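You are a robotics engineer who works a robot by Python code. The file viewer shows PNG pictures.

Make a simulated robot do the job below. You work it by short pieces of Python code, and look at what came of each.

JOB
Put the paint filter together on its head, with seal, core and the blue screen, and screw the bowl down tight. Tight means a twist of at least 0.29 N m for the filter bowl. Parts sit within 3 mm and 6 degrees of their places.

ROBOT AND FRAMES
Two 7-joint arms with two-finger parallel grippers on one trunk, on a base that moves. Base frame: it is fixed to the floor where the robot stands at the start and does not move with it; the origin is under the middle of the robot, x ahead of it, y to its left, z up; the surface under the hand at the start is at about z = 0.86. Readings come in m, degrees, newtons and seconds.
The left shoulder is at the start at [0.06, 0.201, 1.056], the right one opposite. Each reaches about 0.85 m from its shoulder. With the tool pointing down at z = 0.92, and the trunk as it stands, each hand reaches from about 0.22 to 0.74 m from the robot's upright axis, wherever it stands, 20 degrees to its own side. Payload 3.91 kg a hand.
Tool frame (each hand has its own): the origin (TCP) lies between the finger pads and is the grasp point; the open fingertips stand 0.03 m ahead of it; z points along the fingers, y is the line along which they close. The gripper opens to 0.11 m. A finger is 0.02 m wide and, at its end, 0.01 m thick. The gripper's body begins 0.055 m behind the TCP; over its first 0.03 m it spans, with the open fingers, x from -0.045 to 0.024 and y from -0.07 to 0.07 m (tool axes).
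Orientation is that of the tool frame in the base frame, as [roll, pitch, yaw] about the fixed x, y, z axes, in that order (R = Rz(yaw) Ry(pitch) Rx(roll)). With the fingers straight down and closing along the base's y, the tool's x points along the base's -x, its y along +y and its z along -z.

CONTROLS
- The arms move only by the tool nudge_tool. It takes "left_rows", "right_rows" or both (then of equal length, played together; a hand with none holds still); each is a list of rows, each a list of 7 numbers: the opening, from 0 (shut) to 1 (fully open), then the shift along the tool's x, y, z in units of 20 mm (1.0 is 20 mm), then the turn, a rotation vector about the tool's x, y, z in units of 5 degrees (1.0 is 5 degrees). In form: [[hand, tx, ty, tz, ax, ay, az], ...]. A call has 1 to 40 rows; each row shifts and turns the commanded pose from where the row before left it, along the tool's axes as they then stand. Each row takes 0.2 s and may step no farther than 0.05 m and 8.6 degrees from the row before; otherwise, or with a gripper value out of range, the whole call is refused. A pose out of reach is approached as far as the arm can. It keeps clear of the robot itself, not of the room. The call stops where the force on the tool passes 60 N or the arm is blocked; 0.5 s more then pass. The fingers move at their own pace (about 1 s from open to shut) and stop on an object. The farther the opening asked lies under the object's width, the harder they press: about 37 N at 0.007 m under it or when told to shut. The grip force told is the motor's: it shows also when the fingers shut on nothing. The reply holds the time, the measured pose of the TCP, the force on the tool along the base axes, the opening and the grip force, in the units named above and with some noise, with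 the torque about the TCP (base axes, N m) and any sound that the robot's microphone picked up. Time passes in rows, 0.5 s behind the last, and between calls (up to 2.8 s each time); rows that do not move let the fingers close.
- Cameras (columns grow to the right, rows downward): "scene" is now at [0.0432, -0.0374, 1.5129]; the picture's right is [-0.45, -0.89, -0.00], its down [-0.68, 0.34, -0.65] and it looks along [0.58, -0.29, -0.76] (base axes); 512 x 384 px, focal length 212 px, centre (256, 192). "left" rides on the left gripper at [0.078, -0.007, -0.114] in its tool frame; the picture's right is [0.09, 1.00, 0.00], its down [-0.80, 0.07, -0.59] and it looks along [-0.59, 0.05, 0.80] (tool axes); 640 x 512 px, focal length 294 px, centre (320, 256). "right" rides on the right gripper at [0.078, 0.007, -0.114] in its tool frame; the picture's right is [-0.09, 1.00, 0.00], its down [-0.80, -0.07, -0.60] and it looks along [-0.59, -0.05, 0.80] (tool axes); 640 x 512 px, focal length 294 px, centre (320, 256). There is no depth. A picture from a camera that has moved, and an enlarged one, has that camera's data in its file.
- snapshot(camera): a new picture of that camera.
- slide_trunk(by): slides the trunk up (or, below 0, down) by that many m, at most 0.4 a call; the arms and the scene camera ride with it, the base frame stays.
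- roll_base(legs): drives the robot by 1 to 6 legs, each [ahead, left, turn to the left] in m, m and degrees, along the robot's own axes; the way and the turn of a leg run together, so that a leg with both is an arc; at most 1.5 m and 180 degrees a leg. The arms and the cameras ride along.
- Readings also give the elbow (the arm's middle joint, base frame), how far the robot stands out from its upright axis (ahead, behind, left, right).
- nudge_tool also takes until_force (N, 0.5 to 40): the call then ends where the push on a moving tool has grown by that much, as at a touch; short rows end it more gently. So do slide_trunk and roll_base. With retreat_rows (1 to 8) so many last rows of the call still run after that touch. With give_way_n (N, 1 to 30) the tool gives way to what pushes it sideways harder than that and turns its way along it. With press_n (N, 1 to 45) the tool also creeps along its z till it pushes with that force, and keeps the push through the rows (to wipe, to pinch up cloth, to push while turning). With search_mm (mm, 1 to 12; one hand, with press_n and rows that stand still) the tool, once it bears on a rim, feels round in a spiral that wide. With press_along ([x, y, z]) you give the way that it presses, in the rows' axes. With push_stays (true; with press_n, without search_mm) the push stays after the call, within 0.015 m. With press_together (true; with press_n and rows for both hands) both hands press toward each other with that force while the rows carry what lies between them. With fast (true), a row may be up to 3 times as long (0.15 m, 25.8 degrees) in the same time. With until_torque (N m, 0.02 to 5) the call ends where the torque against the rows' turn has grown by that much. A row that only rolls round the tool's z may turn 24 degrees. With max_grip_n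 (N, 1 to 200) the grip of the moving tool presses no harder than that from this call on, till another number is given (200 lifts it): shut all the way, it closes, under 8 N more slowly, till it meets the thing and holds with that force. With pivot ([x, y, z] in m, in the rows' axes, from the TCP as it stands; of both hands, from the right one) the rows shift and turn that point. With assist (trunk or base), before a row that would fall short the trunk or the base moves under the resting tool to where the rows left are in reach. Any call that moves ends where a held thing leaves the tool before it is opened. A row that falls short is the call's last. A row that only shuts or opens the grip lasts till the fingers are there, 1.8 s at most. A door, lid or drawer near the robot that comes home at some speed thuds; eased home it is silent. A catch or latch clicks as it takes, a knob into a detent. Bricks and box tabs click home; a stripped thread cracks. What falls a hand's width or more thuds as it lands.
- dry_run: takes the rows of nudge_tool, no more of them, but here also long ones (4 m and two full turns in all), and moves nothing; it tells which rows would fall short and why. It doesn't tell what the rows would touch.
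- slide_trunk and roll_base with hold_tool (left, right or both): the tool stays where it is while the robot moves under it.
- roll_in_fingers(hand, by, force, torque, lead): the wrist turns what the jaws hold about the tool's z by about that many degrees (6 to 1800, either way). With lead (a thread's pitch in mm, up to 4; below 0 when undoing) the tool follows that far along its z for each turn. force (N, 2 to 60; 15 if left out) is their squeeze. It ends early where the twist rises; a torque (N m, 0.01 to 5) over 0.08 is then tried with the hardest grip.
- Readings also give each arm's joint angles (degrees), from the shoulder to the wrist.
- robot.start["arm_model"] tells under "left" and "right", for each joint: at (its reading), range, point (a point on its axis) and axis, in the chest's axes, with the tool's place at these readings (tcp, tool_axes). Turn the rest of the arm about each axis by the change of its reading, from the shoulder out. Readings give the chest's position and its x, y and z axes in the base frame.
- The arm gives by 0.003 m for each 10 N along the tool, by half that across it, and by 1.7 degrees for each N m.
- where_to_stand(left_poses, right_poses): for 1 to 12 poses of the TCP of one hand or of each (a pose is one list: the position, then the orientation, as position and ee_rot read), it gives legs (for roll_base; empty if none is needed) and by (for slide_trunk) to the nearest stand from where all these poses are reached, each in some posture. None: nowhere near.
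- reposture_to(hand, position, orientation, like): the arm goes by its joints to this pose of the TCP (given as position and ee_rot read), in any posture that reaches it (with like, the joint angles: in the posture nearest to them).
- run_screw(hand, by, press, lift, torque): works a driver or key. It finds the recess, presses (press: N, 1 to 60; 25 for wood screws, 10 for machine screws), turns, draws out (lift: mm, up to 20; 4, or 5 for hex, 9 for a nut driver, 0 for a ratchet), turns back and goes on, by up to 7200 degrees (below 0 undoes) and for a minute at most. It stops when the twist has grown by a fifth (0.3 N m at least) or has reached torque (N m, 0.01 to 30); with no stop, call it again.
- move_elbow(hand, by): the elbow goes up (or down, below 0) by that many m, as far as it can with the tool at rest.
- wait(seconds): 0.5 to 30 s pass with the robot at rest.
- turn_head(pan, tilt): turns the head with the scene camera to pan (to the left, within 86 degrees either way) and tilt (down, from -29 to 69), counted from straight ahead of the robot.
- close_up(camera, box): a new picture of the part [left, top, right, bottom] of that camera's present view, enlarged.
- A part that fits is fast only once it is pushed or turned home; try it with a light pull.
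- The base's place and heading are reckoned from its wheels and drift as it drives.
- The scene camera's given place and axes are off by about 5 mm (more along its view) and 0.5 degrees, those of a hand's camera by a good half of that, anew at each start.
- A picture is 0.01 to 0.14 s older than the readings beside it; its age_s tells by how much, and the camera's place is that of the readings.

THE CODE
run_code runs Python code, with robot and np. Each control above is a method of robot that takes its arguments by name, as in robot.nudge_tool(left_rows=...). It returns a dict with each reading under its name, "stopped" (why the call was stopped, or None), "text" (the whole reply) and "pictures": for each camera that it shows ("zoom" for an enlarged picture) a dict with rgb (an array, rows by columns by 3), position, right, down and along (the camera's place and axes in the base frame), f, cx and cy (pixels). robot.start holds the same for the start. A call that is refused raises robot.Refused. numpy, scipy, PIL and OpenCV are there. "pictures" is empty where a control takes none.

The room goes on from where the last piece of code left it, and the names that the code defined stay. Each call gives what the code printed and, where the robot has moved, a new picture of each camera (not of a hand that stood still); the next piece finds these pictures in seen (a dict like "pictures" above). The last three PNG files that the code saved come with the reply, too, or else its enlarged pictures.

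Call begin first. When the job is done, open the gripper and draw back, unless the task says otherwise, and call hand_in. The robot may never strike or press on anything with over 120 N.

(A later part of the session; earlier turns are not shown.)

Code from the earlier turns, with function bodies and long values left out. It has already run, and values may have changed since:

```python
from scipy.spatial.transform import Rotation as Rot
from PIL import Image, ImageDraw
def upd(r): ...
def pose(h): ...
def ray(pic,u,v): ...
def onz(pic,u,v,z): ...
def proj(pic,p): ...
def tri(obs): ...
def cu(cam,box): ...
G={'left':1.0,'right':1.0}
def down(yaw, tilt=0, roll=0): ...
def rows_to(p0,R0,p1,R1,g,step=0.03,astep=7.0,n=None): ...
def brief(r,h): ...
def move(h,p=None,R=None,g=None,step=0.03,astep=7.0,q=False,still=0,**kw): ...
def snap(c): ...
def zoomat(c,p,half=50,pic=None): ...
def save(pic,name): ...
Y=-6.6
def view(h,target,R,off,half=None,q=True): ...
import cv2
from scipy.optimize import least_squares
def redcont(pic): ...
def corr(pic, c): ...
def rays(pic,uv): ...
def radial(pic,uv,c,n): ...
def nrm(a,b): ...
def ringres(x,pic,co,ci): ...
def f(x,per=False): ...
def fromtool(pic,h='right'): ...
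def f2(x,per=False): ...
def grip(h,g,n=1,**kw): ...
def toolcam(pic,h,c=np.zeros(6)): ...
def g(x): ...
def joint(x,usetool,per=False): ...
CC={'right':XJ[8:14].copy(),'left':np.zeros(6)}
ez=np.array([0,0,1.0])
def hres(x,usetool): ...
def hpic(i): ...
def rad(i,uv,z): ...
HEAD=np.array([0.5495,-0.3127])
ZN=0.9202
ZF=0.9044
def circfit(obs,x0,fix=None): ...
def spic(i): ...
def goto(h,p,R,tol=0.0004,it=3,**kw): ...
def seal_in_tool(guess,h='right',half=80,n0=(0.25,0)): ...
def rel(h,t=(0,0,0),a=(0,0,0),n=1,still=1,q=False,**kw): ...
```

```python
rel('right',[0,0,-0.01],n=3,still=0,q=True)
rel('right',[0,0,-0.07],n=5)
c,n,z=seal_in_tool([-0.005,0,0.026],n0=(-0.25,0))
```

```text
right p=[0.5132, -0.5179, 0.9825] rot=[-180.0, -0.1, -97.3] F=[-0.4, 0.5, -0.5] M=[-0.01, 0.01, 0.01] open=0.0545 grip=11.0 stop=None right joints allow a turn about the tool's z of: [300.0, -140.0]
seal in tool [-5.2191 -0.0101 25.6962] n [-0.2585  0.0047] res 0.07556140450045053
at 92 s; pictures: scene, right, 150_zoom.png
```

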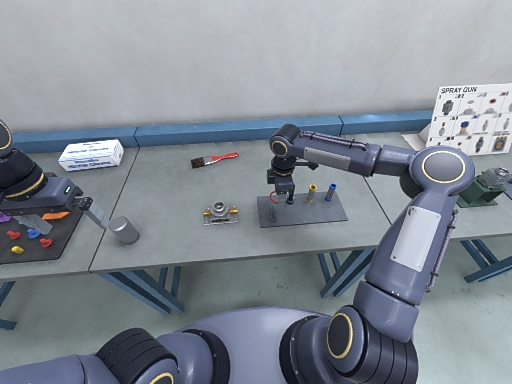

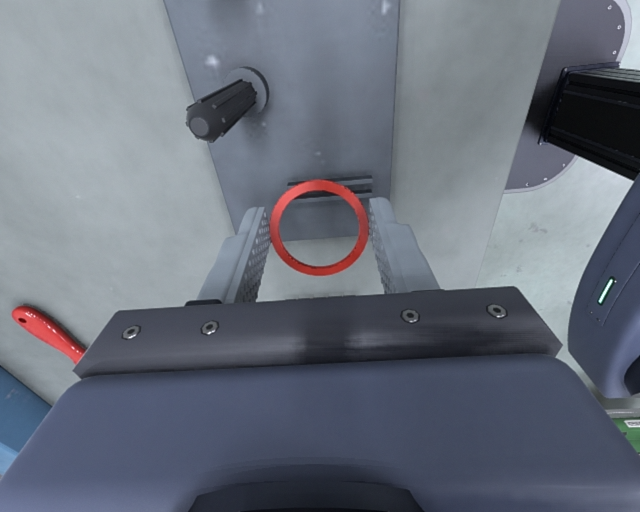

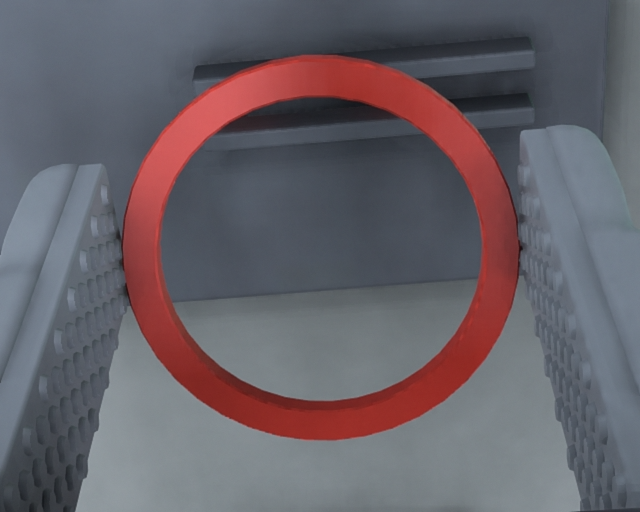

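```python
from scipy.ndimage import map_coordinates, gaussian_filter
def basis(n):
    a=np.cross(n,[0,1,0]) if abs(n[1])<0.9 else np.cross(n,[1,0,0]); a/=np.linalg.norm(a);return a,np.cross(n,a)
def circ(c,n,r,N=90):
    a,b=basis(n);t=np.linspace(0,2*np.pi,N,endpoint=False);return c+r*(np.outer(np.cos(t),a)+np.outer(np.sin(t),b))
def edgefit(pic,c,n,circles,wins=(14,8,5,3),mask=None,fixdepth=False):
    # circles: (radius, height along n); fits the centre c
    img=gaussian_filter(pic['rgb'].astype(float).mean(2),1.0);H,W=img.shape
    c=np.array(c,float);c0=c.copy()
    for w in wins:
        pts=[]
        for r,h in circles:
            uv=proj(pic,circ(c+n*h,n,r));tg=np.roll(uv,-1,0)-np.roll(uv,1,0);tg/=np.linalg.norm(tg,axis=1)[:,None];no=np.c_[tg[:,1],-tg[:,0]]
            s=np.arange(-w,w+0.01,0.5);q=uv[:,None,:]+no[:,None,:]*s[None,:,None]
            v=map_coordinates(img,[q[...,1]-0.5,q[...,0]-0.5],order=1,mode='nearest');gr=np.abs(np.gradient(v,axis=1))
            k=gr.argmax(1);e=q[np.arange(len(k)),k];ok=(gr.max(1)>0.8)&(k>0)&(k<len(s)-1)&(e[:,0]>2)&(e[:,0]<W-2)&(e[:,1]>2)&(e[:,1]<H-2)
            if mask is not None: ok&=~mask[np.clip(e[:,1].astype(int),0,H-1),np.clip(e[:,0].astype(int),0,W-1)]
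            pts.append(e[ok])
        def res(x): return np.r_[np.concatenate([radial(pic,p,x+n*h,n)-r for p,(r,h) in zip(pts,circles) if len(p)])*1000,((x-c0)@n)*(1e4 if fixdepth else 100)]
        so=least_squares(res,c,x_scale=0.001,loss='cauchy',f_scale=0.03*w);c=so.x
    return c,float(np.median(np.abs(so.fun))),sum(len(p) for p in pts)
def overlay(pic,items,name):
    im=Image.fromarray(pic['rgb']).convert('RGB');d=ImageDraw.Draw(im)
    for pts,col in items:
        for u,v in np.atleast_2d(proj(pic,pts)): d.ellipse([u-1.3,v-1.3,u+0.3,v+0.3],fill=col)
    im.save(name+'.png');return np.array(im)
HC=[(0.0169,0),(0.0200,0),(0.0084,ZF-ZN),(0.0326,ZF-ZN)]
def head_in_tool(h='right',half=80,circles=HC,name='ho',maskf=None,guess=None):
    pic=snap(h);wp=corr(pic,CC[h]);tp=toolcam(pic,h,CC[h])
    Rw=np.array([wp['right'],wp['down'],wp['along']]).T@np.array([tp['right'],tp['down'],tp['along']])
    g0=Rw.T@(np.r_[HEAD,ZN]-wp['position'])+tp['position'];n=Rw.T@ez
    if guess is not None:g0=guess
    u,v=proj(tp,g0);z=cu(h,[u-half,v-half*0.8,u+half,v+half*0.8]);zt=toolcam(z,h,CC[h])
    a=z['rgb'].astype(float);m=cv2.dilate((((a.max(2)-a.min(2))/(a.mean(2)+20))>0.4).astype(np.uint8),np.ones((9,9)))>0
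    c,res,k=edgefit(zt,g0,n,circles,mask=m)
    print('head in tool',c*1000,'guess',g0*1000,'up',n,'res',round(res,3),k,'world',wp['position']+Rw@(c-tp['position']))
    overlay(zt,[(circ(c+n*hh,n,r),'lime') for r,hh in circles],name)
    return c,n,z
def align(a,b):
    ax=np.cross(a,b);s=np.linalg.norm(ax);return Rot.from_rotvec(ax/s*np.arctan2(s,a@b)) if s>1e-9 else Rot.identity()
sc=np.array([-0.0051,0,0.0255]);sn=nrm(-0.253,0.005)
Rp=down(Y+90)*align(sn,ez)
print(Rp.apply(sn))
move('right',np.r_[HEAD,0.97]-Rp.apply(sc),Rp,step=0.02,q=True)
goto('right',np.r_[HEAD,ZN+0.015]-Rp.apply(sc),Rp,step=0.01,it=1)
c,n,z=seal_in_tool(sc,n0=(-0.25,0))
hc,hn,z=head_in_tool()
```

```text
[-0.  0. -1.]
right p=[0.5489, -0.3113, 0.9611] rot=[-179.7, -14.6, -96.6] F=[0.5, -0.3, -0.1] M=[0.04, -0.02, 0.0] open=0.0545 grip=10.2 stop=None right joints allow a turn about the tool's z of: [210.0, -150.0]
seal in tool [-5.2688 -0.0052 25.74  ] n [-0.2606  0.0025] res 0.08027318777892485
head in tool [-9.4681 -0.4314 40.1522] guess [-9.8753 -0.7871 40.1142] up [ 0.2511 -0.0051 -0.9679] res 0.006 304 world [ 0.5491 -0.3131  0.9203]
at 97 s; pictures: scene, right, ho.png
```

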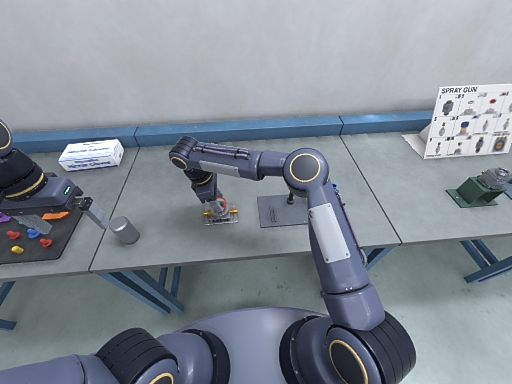

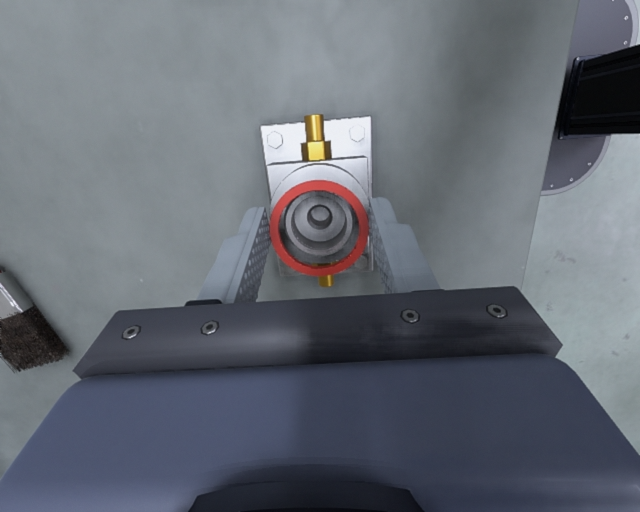

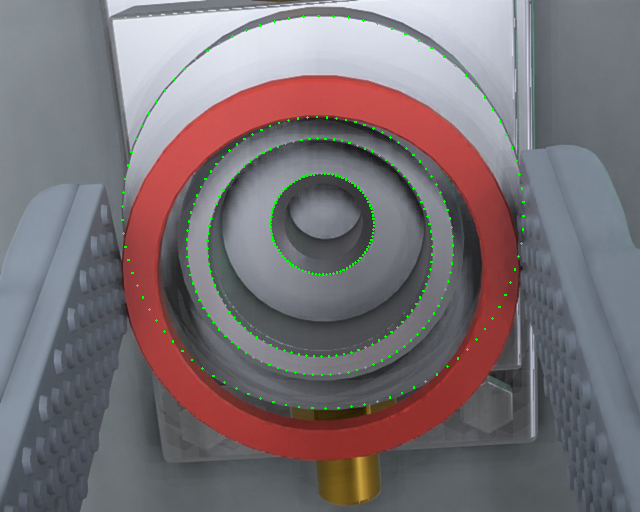

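```python
d=hc+hn*0.004-c;print(d*1000)
rel('right',d,n=4,until_force=3)
c,n,z=seal_in_tool(sc,n0=(-0.25,0))
hc,hn,z=head_in_tool()
d=hc-c;print('lateral',(d-hn*(d@hn))*1000,'height',-(d@hn)*1000)
```

```text
[-3.1949 -0.4465 10.5404]
right p=[0.55, -0.3109, 0.9512] rot=[-179.7, -14.6, -96.6] F=[0.2, 0.7, 0.3] M=[-0.02, -0.02, -0.01] open=0.0545 grip=9.9 stop=None right joints allow a turn about the tool's z of: [210.0, -150.0]
seal in tool [-5.2652 -0.0279 25.6402] n [-0.2689  0.0091] res 0.06735370887329603
head in tool [-5.7921 -0.4115 30.2114] guess [-6.2765  0.1147 30.243 ] up [ 0.2504 -0.0068 -0.9681] res 0.005 296 world [ 0.55   -0.3132  0.9204]
lateral [ 0.6136 -0.4146  0.1616] height 4.554811232913672
at 98 s; pictures: scene, right, ho.png
```

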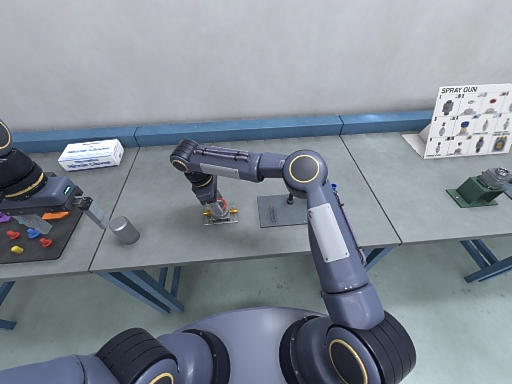

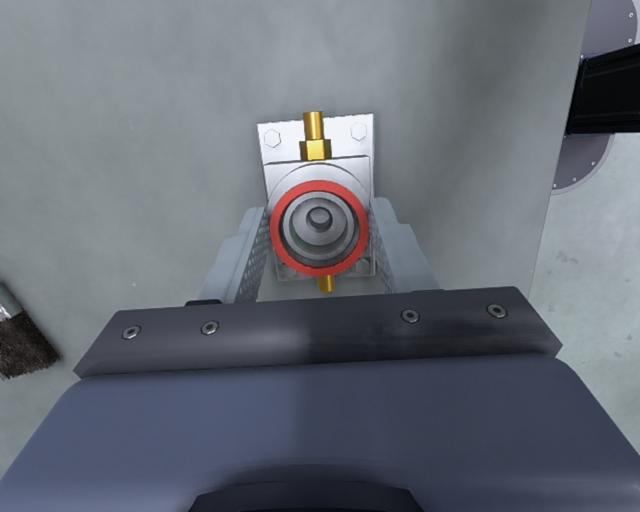

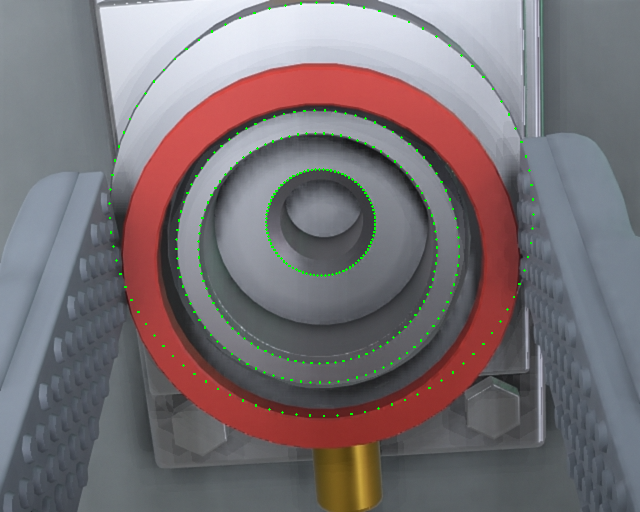

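```python
lat=d-hn*(d@hn)
rel('right',lat-hn*0.001,n=1,q=True)
rel('right',-hn*0.008,n=6,until_force=3)
c,n,z=seal_in_tool(sc,n0=(-0.25,0))
hc,hn,z=head_in_tool()
d=hc-c;print('lateral',(d-hn*(d@hn))*1000,'height',-(d@hn)*1000)
```

```text
right p=[0.5512, -0.3109, 0.9429] rot=[-179.7, -14.6, -96.6] F=[0.5, -0.4, -0.3] M=[-0.02, 0.02, -0.01] open=0.0545 grip=9.8 stop=None right joints allow a turn about the tool's z of: [250.0, -150.0]
seal in tool [-5.3102 -0.0071 25.6945] n [-0.3044  0.0571] res 0.22812501912382668
head in tool [-3.9214  0.3475 22.4705] guess [-4.8362  0.5524 22.4475] up [ 0.2523 -0.005  -0.9676] res 0.063 277 world [ 0.5496 -0.3136  0.9204]
lateral [0.5136 0.372  0.132 ] height -3.4682896663348632
at 100 s; pictures: scene, right, ho.png
```

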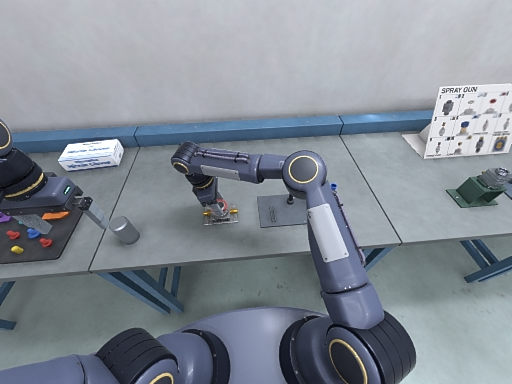

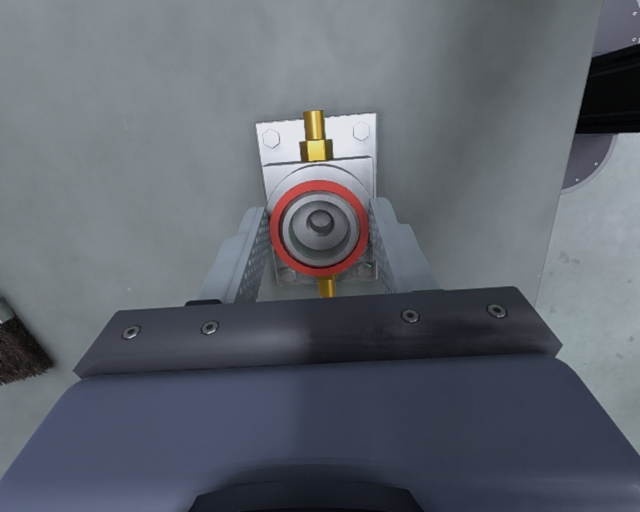

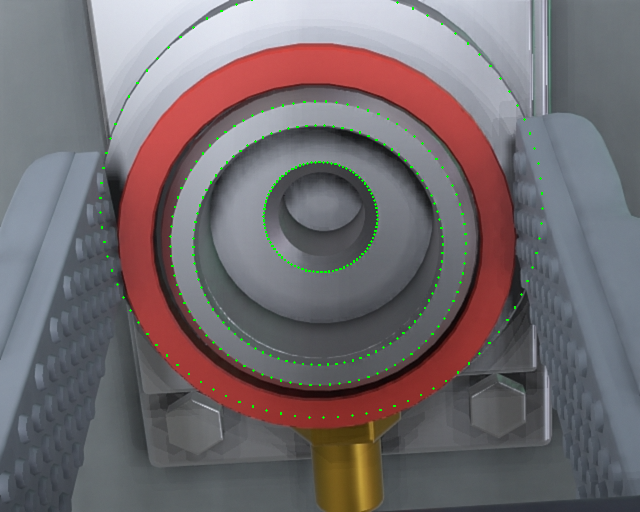

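```python
lat=d-hn*(d@hn)
rel('right',lat*0.7-hn*0.009,n=9,until_force=2.5)
hc,hn,z=head_in_tool()
d=hc-np.array([-0.00525,0,0.0257]);print('lateral',(d-hn*(d@hn))*1000,'height',-(d@hn)*1000)
```

```text
right p=[0.5508, -0.3111, 0.9359] rot=[-179.7, -14.6, -96.6] F=[-0.3, 0.5, 0.5] M=[-0.02, 0.01, -0.01] open=0.0545 grip=10.7 stop=stopped in row 9 (right hand): the force on the tool changed by as much as was asked; the commanded pose now lies on the row's line, as far along as the tool got right joints allow a turn about the tool's z of: [250.0, -150.0] | stopped in row 9 (right hand): the force on the tool changed by as much as was asked; the commanded pose now lies on the row's line, as far along as the tool got
head in tool [-2.3398  0.3396 15.9603] guess [-1.9577  0.8969 15.0866] up [ 0.2512 -0.005  -0.9679] res 0.053 302 world [ 0.5501 -0.3126  0.9193]
lateral [0.3591 0.39   0.0912] height -10.156663638320094
at 102 s; pictures: scene, right, ho.png
```

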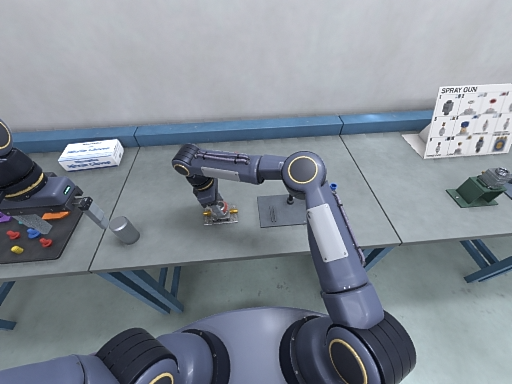

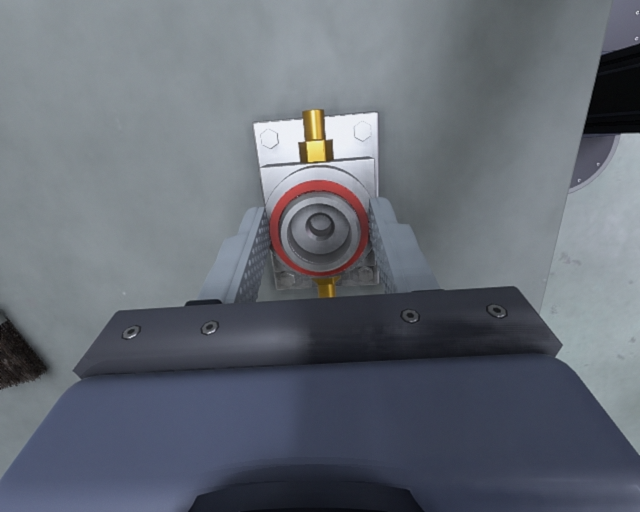

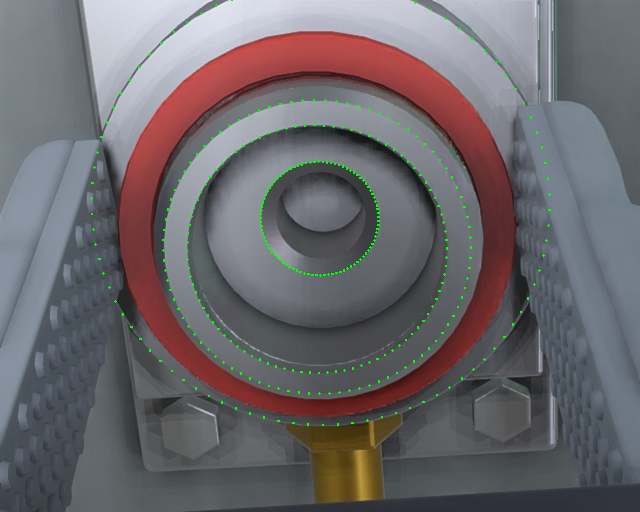

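```python
rel('right',hn*0.0005,n=1,still=0,q=True)
grip('right',0.62,3)
rel('right',hn*0.06,n=4)
pic,z=view('right',np.r_[HEAD,0.91],down(Y+20,25),[-0.0,0,0.07],80)
wp=corr(z,CC['right'])
c,res,k=edgefit(wp,np.r_[HEAD,ZN],ez,HC[:2]+HC[3:]);print(c,res,k)
overlay(wp,[(circ(c+ez*(ZF-ZN+0.0034),ez,0.02725),'lime'),(circ(c+ez*(ZF-ZN),ez,0.02725),'cyan'),(circ(c,ez,0.0169),'yellow')],'chk')
```

```text
right p=[0.5508, -0.3128, 0.9364] rot=[-179.7, -14.6, -96.6] F=[-0.3, -0.6, -0.2] M=[0.01, 0.02, -0.02] open=0.0685 grip=0.1 stop=None right joints allow a turn about the tool's z of: [250.0, -150.0]
right p=[0.5515, -0.31, 0.9958] rot=[-179.8, -14.6, -96.6] F=[0.0, 0.0, 0.5] M=[-0.01, -0.02, -0.02] open=0.0685 grip=0.1 stop=None right joints allow a turn about the tool's z of: [210.0, -140.0]
[ 0.5531 -0.3136  0.9165] 0.11435137113953442 124
at 108 s; pictures: scene, right, chk.png
```

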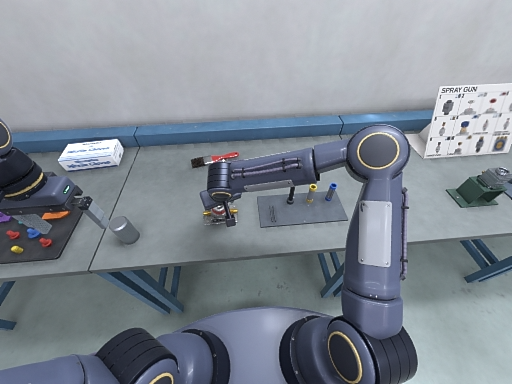

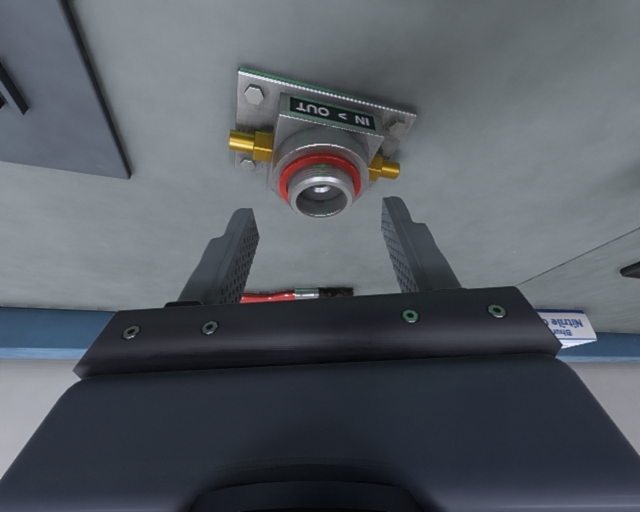

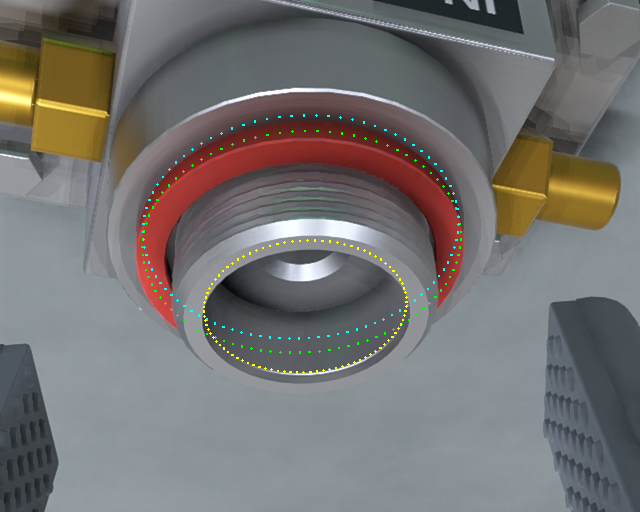

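```python
def r_(x): return np.r_[radial(wp,np.array([(203,316),(409,308),(305,249),(307,381)],float),x,ez)-0.0169,radial(wp,np.array([(108,235),(496,222),(300,90)],float),x+ez*(ZF-ZN),ez)-0.0326]*1000
s=least_squares(r_,np.r_[HEAD,ZN],x_scale=0.001);c=s.x;print(c,s.fun)
overlay(wp,[(circ(c+ez*(ZF-ZN+0.0034),ez,0.02725),'lime'),(circ(c+ez*(ZF-ZN),ez,0.02725),'cyan'),(circ(c,ez,0.0169),'yellow')],'chk')
```

```text
[ 0.5504 -0.3141  0.9205] [-0.0232 -0.146  -0.2219 -0.1135 -0.0096  0.1115  0.1156]
at 108 s; pictures: chk.png
```

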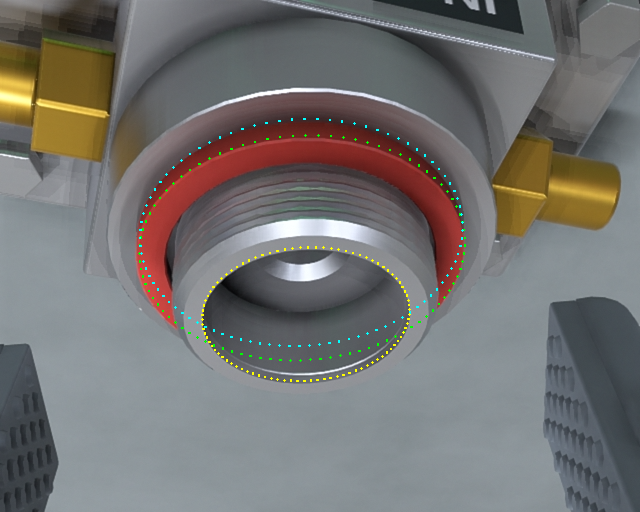

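```python
CORE=np.array([0.5471,-0.5802])
Rc=down(Y)
G['right']=0.40
move('right',[0.53,-0.36,1.04],Rc,q=True)
move('right',np.r_[CORE,1.04],Rc,q=True)
goto('right',np.r_[CORE,1.005],Rc,it=1)
def frames(h):
    pic=snap(h);wp=corr(pic,CC[h]);tp=toolcam(pic,h,CC[h])
    Rw=np.array([wp['right'],wp['down'],wp['along']]).T@np.array([tp['right'],tp['down'],tp['along']])
    return pic,wp,tp,Rw,wp['position']-Rw@tp['position']
def zoomtool(h,p,half):
    tp=toolcam(snap(h),h,CC[h]);u,v=proj(tp,p);z=cu(h,[u-half,v-half*0.8,u+half,v+half*0.8]);return toolcam(z,h,CC[h])
pic,wp,tp,Rw,tw=frames('right')
T=lambda p:Rw.T@(np.array(p)-tw)
up=Rw.T@ez
zt=zoomtool('right',T(np.r_[CORE,0.93]),75)
overlay(zt,[(circ(T(np.r_[CORE,0.9713]),up,0.0036,30),'lime'),(circ(T(np.r_[CORE,0.8841]),up,0.0139,40),'cyan')],'chk')
print(T(np.r_[CORE,0.9713]),T(np.r_[CORE,0.8841]))
```

```text
right p=[0.5466, -0.5806, 1.0056] rot=[-179.7, 0.0, 173.1] F=[-0.3, 0.1, 0.2] M=[0.0, 0.01, 0.01] open=0.0443 grip=0.2 stop=None right joints allow a turn about the tool's z of: [150.0, -220.0]
[-0.0017  0.0023  0.036 ] [-0.0017  0.0027  0.1232]
at 114 s; pictures: scene, right, chk.png
```

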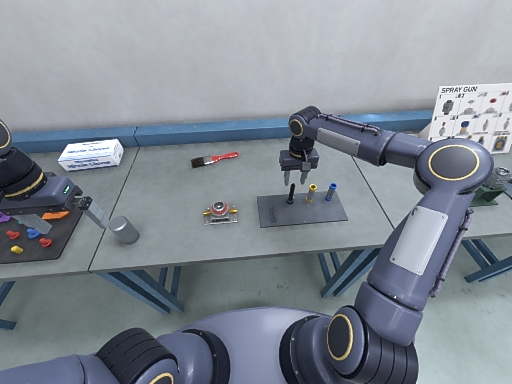

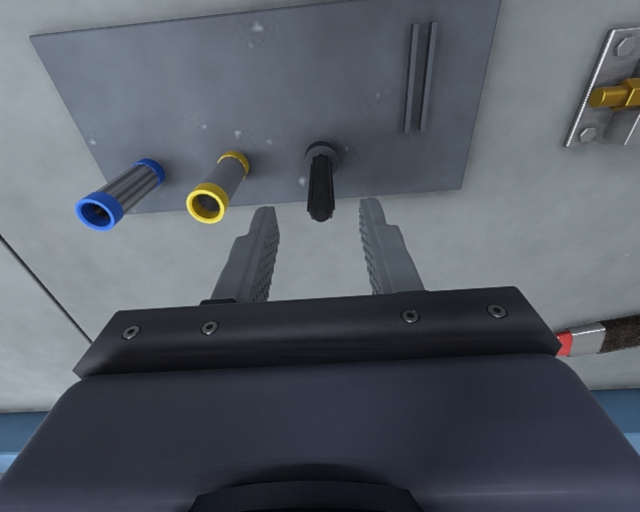

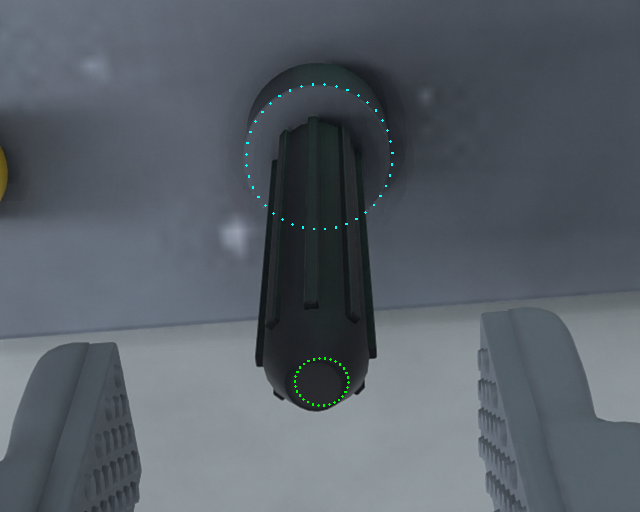

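```python
rel('right',[-0.0017,0.0019,0.0],n=1,still=0,q=True)
rel('right',a=[0,0,-22.5],n=4,still=0,q=True)
rel('right',[0,0,0.035],n=5,until_force=4)
pic,wp,tp,Rw,tw=frames('right')
T=lambda p:Rw.T@(np.array(p)-tw)
up=Rw.T@ez
zt=zoomtool('right',T(np.r_[CORE,0.94]),90)
overlay(zt,[(circ(T(np.r_[CORE,0.9713]),up,0.0036,30),'lime'),(circ(T(np.r_[CORE,0.8841]),up,0.0139,40),'cyan')],'chk')
print(T(np.r_[CORE,0.9713]),T(np.r_[CORE,0.8841]))
```

```text
right p=[0.5499, -0.5788, 0.9687] rot=[-179.8, -0.2, -164.4] F=[0.4, -0.1, -0.1] M=[-0.01, 0.02, -0.01] open=0.0443 grip=0.1 stop=None right joints allow a turn about the tool's z of: [170.0, -190.0]
[ 0.0029  0.0002 -0.0023] [0.0027 0.0004 0.0849]
at 117 s; pictures: scene, right, chk.png
```

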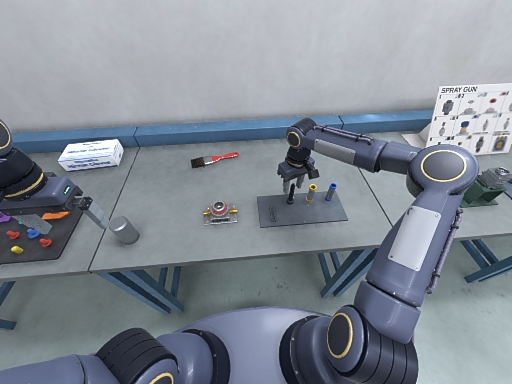

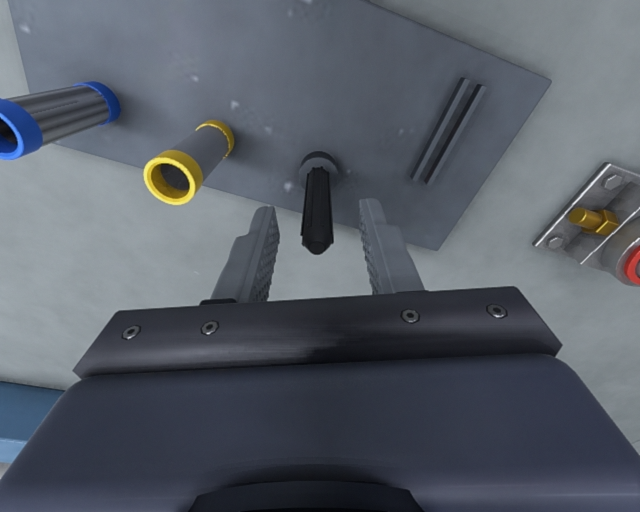

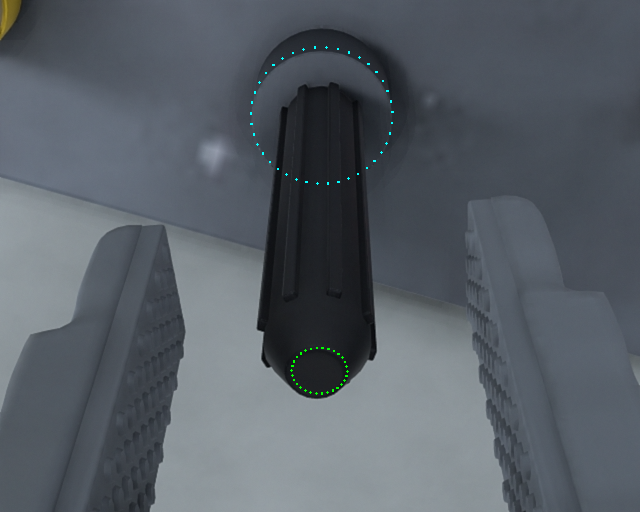

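```python
rel('right',[0.0024,0.0001,0.012],n=3,until_force=4)
pic,wp,tp,Rw,tw=frames('right')
up=Rw.T@ez
zt=zoomtool('right',T(np.r_[CORE,0.94]),90)
overlay(zt,[(circ(T(np.r_[CORE,0.9713]),up,0.0036,30),'lime'),(circ(T(np.r_[CORE,0.8841]),up,0.0139,40),'cyan')],'chk')
print(T(np.r_[CORE,0.9713]),T(np.r_[CORE,0.8841]))
```

```text
right p=[0.5477, -0.5819, 0.9592] rot=[-179.8, -0.2, -164.5] F=[-1.0, 0.2, -0.6] M=[-0.02, 0.01, -0.03] open=0.0443 grip=0.1 stop=None right joints allow a turn about the tool's z of: [230.0, -190.0]
[ 0.0013  0.0014 -0.0126] [0.0011 0.0018 0.0746]
at 118 s; pictures: scene, right, chk.png
```

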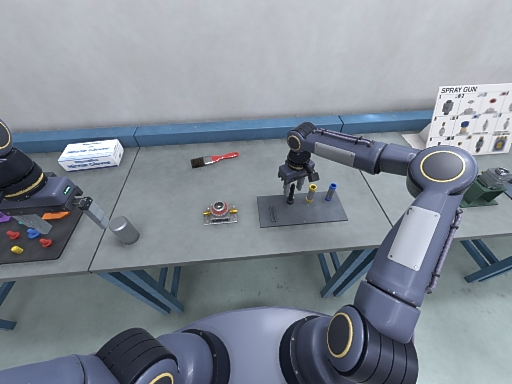

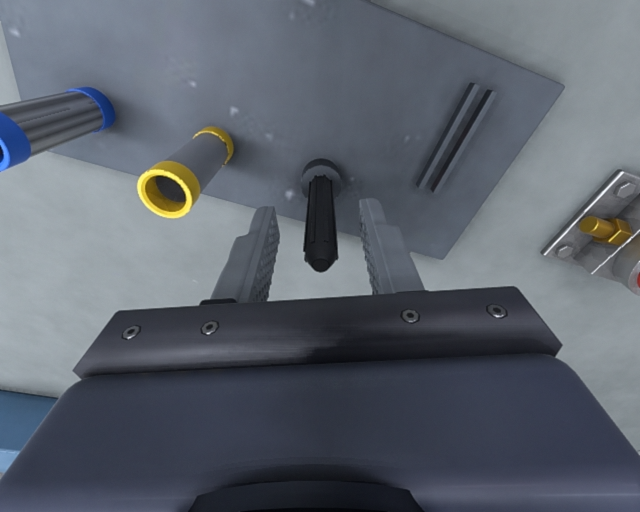

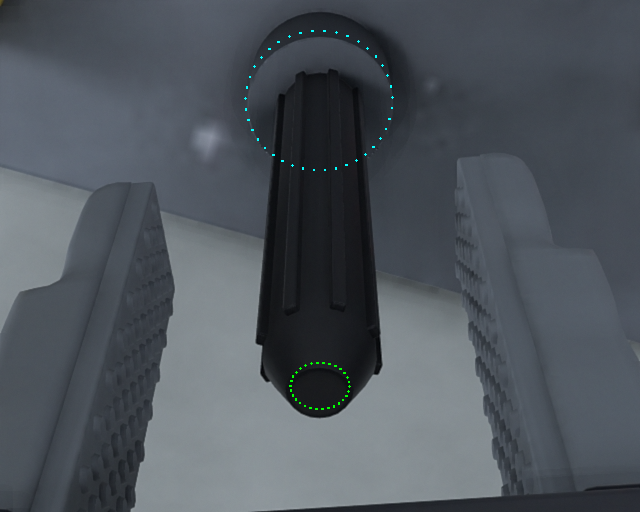

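```python
rel('right',[0.0001,0.0014,0.0],n=1,still=2)
pic,wp,tp,Rw,tw=frames('right');print(T(np.r_[CORE,0.9713]))
grip('right',0.2,2)
grip('right',0.0,4,max_grip_n=20)
pic,wp,tp,Rw,tw=frames('right')
zt=zoomtool('right',np.array([0,0,0.03]),90)
overlay(zt,[(circ(np.array([0,0,-0.0126]),ez,0.0036,30),'lime'),(circ(np.array([0,0,0.0746]),ez,0.0139,40),'cyan')],'chk')
```

```text
right p=[0.5475, -0.5779, 0.9596] rot=[-179.8, -0.2, -164.4] F=[-0.4, -0.1, -0.9] M=[0.02, 0.01, -0.01] open=0.0443 grip=0.0 stop=None right joints allow a turn about the tool's z of: [230.0, -190.0]
[ 0.0004 -0.0004 -0.0117]
right p=[0.5479, -0.5784, 0.9596] rot=[-179.9, -0.1, -164.1] F=[1.0, -0.1, 0.8] M=[0.03, -0.02, 0.0] open=0.0237 grip=0.1 stop=None right joints allow a turn about the tool's z of: [230.0, -190.0]
right p=[0.5479, -0.5777, 0.9594] rot=[180.0, -0.2, -164.1] F=[-0.9, -0.4, -0.5] M=[-0.01, -0.02, -0.01] open=0.0161 grip=17.4 stop=None right joints allow a turn about the tool's z of: [230.0, -190.0]
at 123 s; pictures: scene, right, chk.png
```

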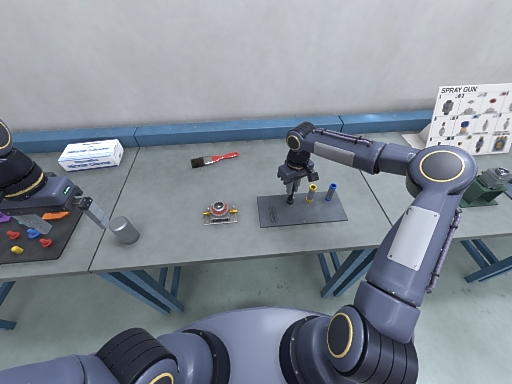

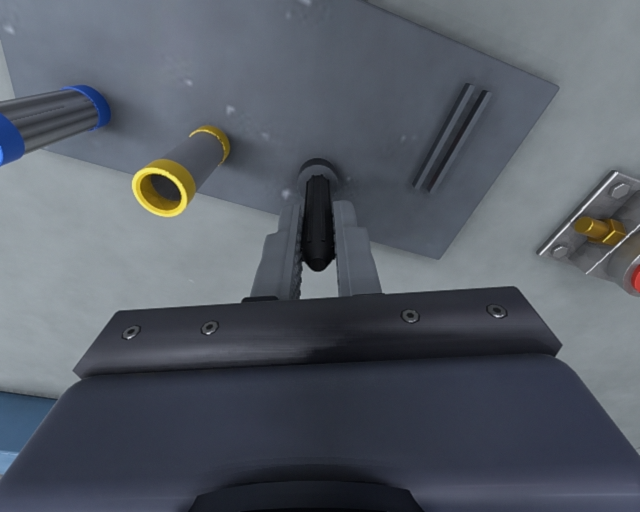

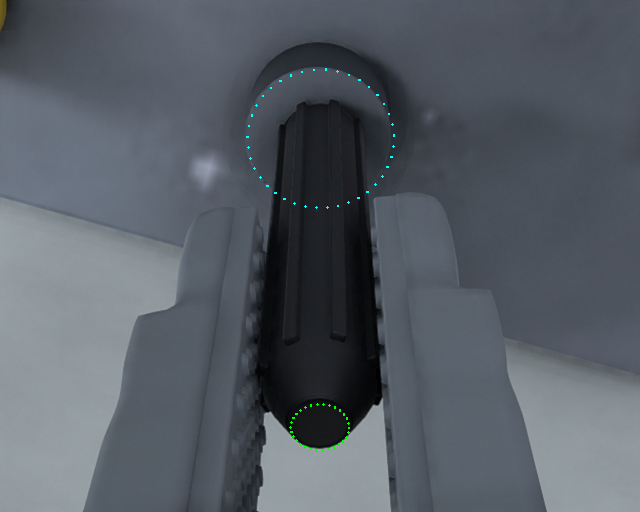

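```python
rel('right',[0,0,-0.03],n=10,until_force=8)
zt=zoomtool('right',np.array([0,0,0.08]),60)
```

```text
right p=[0.5473, -0.5783, 0.9867] rot=[180.0, -0.2, -164.1] F=[-0.3, -0.1, -0.3] M=[-0.02, 0.02, -0.02] open=0.0161 grip=17.5 stop=None right joints allow a turn about the tool's z of: [170.0, -190.0]
at 126 s; pictures: scene, right, 214_zoom.png
```

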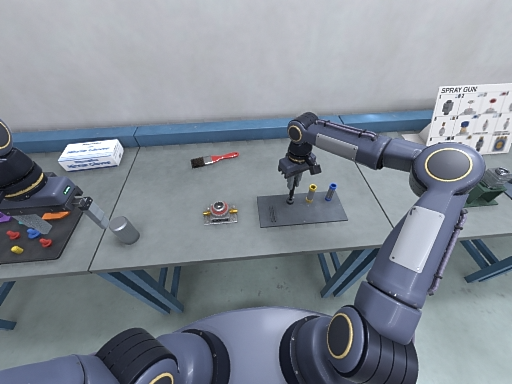

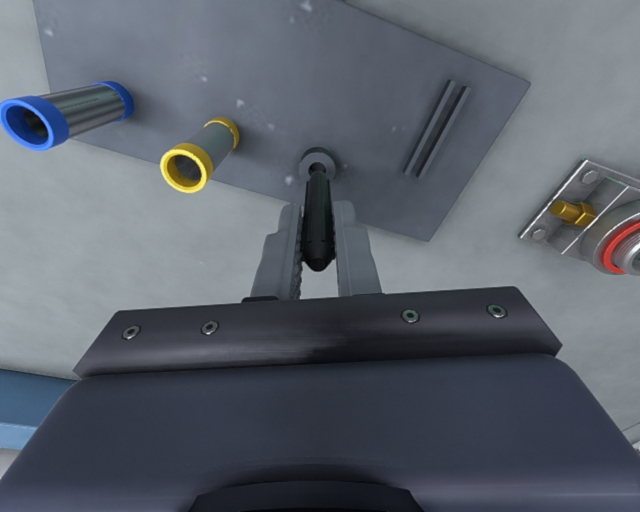

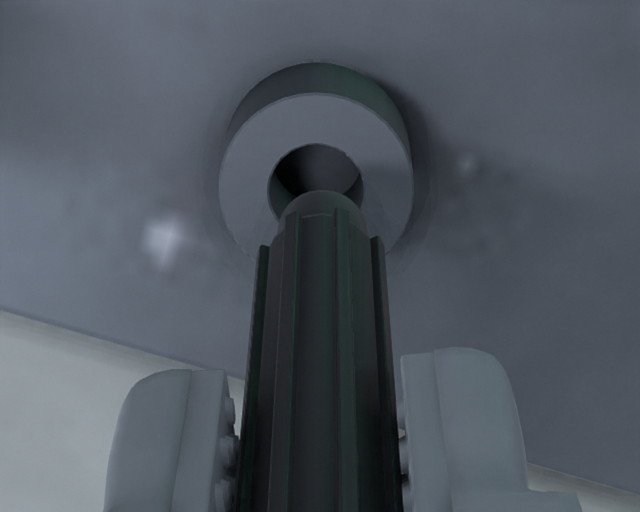

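```python
rel('right',[0,0,-0.05],n=3,still=0,q=True)
Rc=down(Y+22.5)
move('right',np.r_[HEAD,1.04],Rc,step=0.025,q=True)
goto('right',np.r_[HEAD,1.015],Rc,it=0,step=0.01)
hc,hn,z=head_in_tool(half=65)
```

```text
right p=[0.5484, -0.3139, 1.0159] rot=[180.0, 0.0, -164.1] F=[-0.1, -0.5, -0.4] M=[-0.03, 0.02, -0.05] open=0.0161 grip=16.9 stop=None right joints allow a turn about the tool's z of: [180.0, -210.0]
head in tool [-1.4195  1.1047 95.9508] guess [-0.2734  1.9386 96.4158] up [-0.004  -0.0009 -1.    ] res 0.06 266 world [ 0.5508 -0.3132  0.9207]
at 130 s; pictures: scene, right, ho.png
```

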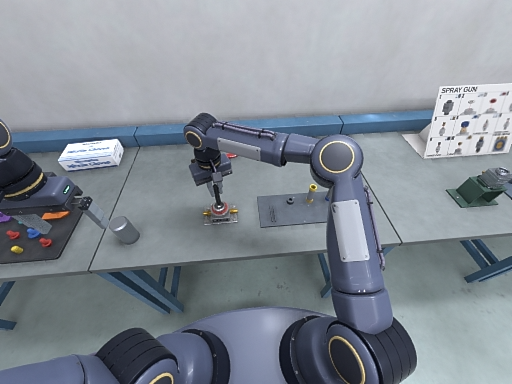

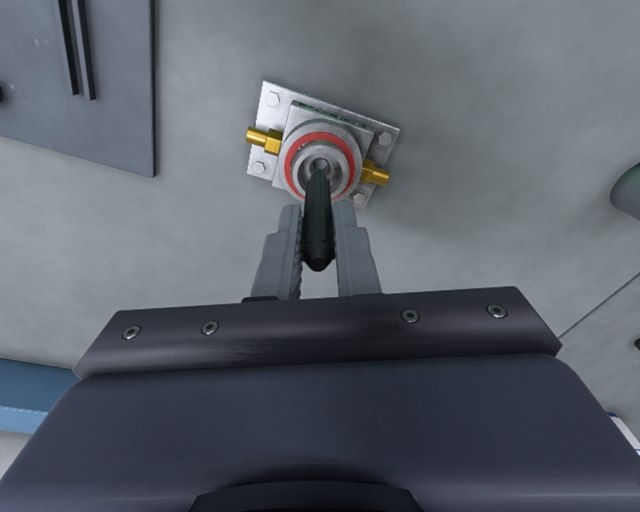

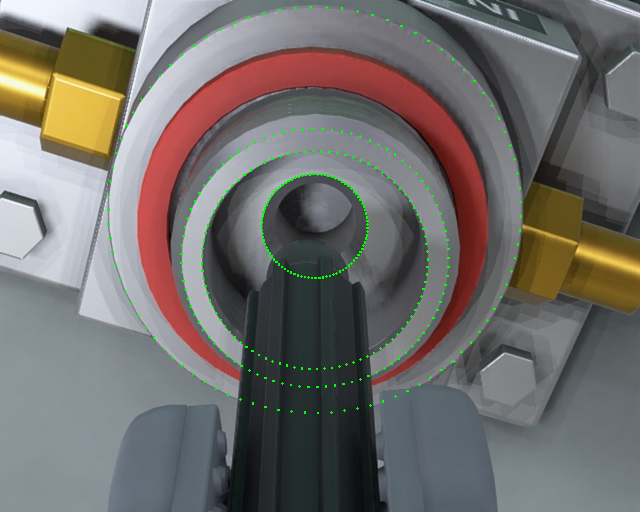

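```python
rel('right',[-0.0013,0.0011,0.020],n=5,until_force=3)
hc,hn,z=head_in_tool(half=65)
hole=hc+hn*(ZF-ZN);print(hole*1000)
zt=toolcam(z,'right',CC['right'])
overlay(zt,[(circ(hole,ez,0.0084,40),'lime'),(circ(np.array([0,0,0.0886]),ez,0.006,30),'cyan'),(circ(np.array([0,0,0.0746]),ez,0.0088,30),'yellow')],'chk')
```

```text
right p=[0.5523, -0.312, 0.9961] rot=[180.0, 0.1, -164.1] F=[-0.6, -0.3, -0.1] M=[-0.01, -0.01, -0.01] open=0.0161 grip=17.4 stop=None right joints allow a turn about the tool's z of: [140.0, -210.0]
head in tool [ 1.1333 -0.0914 76.3367] guess [ 0.6715  1.3405 75.6572] up [-0.002  -0.0003 -1.    ] res 0.067 235 world [ 0.5494 -0.3142  0.9195]
[ 1.165  -0.0869 92.1367]
at 132 s; pictures: scene, right, ho.png, chk.png
```

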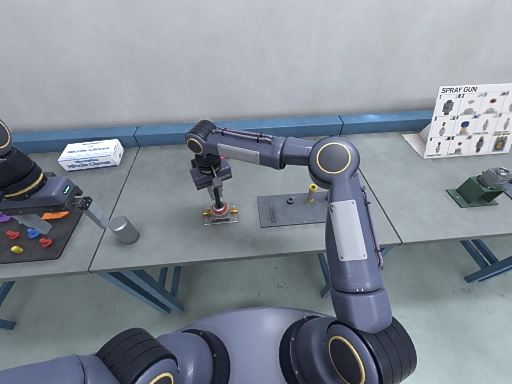

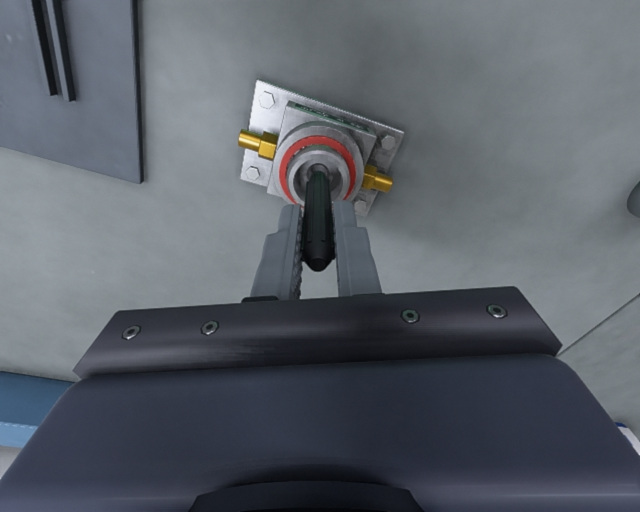

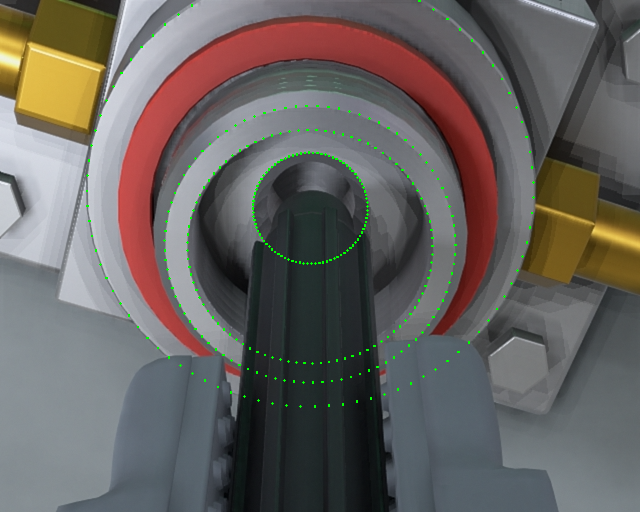

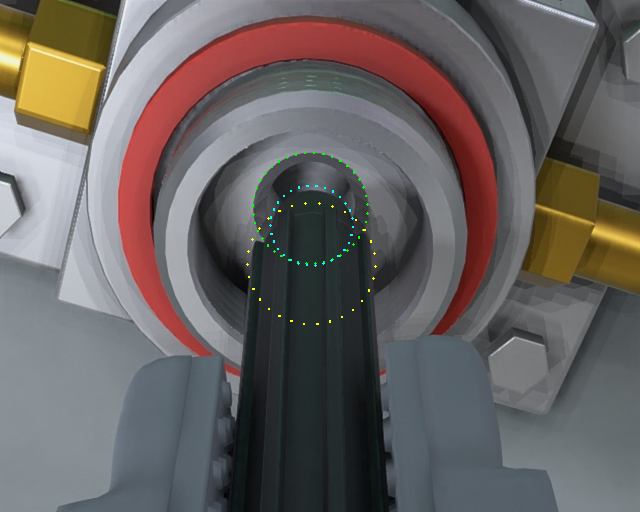

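```python
rel('right',[0.0009,0,0.002],n=1,q=True)
rel('right',[0,0,0.019],n=19,until_force=5)
hc,hn,z=head_in_tool(half=65)
hole=hc+hn*(ZF-ZN);print(hole*1000)
```

```text
right p=[0.5505, -0.3134, 0.98] rot=[180.0, 0.0, -164.1] F=[-0.5, 0.5, 0.3] M=[0.01, 0.01, 0.01] open=0.0161 grip=17.5 stop=stopped in row 18 (right hand): the force on the tool changed by as much as was asked; the commanded pose now lies on the row's line, as far along as the tool got right joints allow a turn about the tool's z of: [140.0, -210.0] | stopped in row 18 (right hand): the force on the tool changed by as much as was asked; the commanded pose now lies on the row's line, as far along as the tool got
head in tool [ 0.238   0.022  59.8489] guess [ 0.1925  0.7054 60.406 ] up [-0.0038 -0.002  -1.    ] res 0.061 191 world [ 0.5496 -0.3134  0.9208]
[ 0.2973  0.0534 75.6487]
at 136 s; pictures: scene, right, ho.png
```

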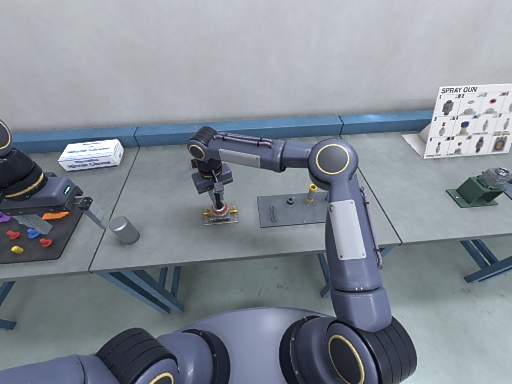

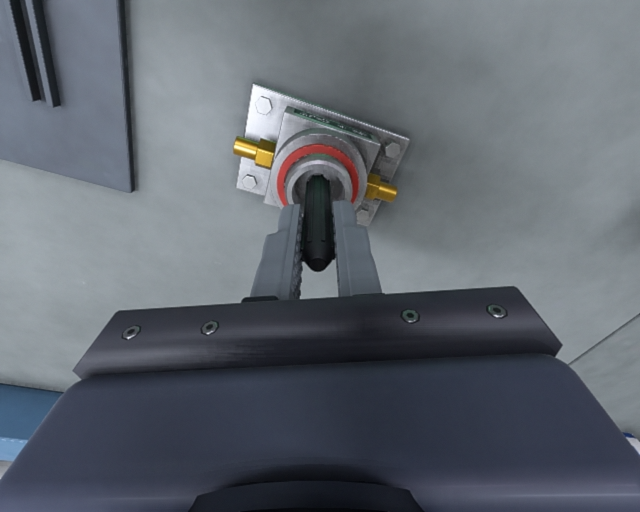

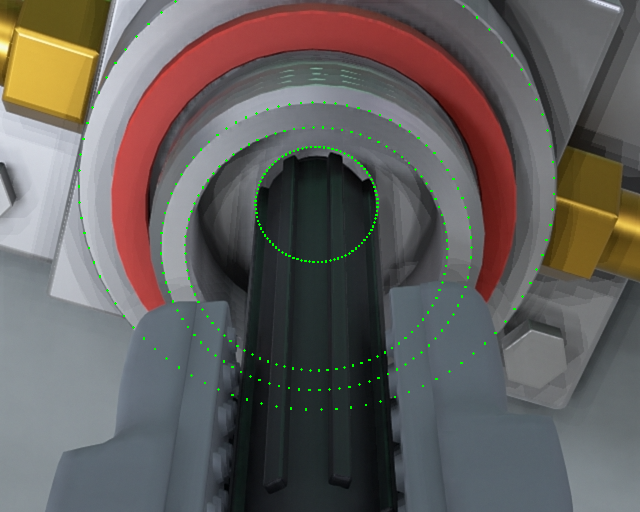

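```python
r=upd(robot.nudge_tool(right_rows=[[0,0,0,0,0,0,0]]*8,press_n=12));brief(r,'right')
hc,hn,z=head_in_tool(half=65)
hole=hc+hn*(ZF-ZN);print(hole*1000)
zt=zoomtool('right',np.array([0,0,0.03]),90)
overlay(zt,[(circ(np.array([0,0,-0.0126]),ez,0.0036,30),'lime')],'chk')
```

```text
right p=[0.5502, -0.3131, 0.9799] rot=[-179.7, 0.2, -164.2] F=[-1.6, -0.8, 13.4] M=[0.03, 0.04, -0.02] open=0.0161 grip=16.9 stop=None right joints allow a turn about the tool's z of: [140.0, -210.0]
head in tool [ 0.2233 -0.0577 59.7108] guess [ 1.4443  1.2751 59.7039] up [-0.006  -0.0067 -1.    ] res 0.064 196 world [ 0.551  -0.3136  0.9202]
[ 0.318   0.0475 75.5101]
at 138 s; pictures: scene, ho.png, chk.png
```

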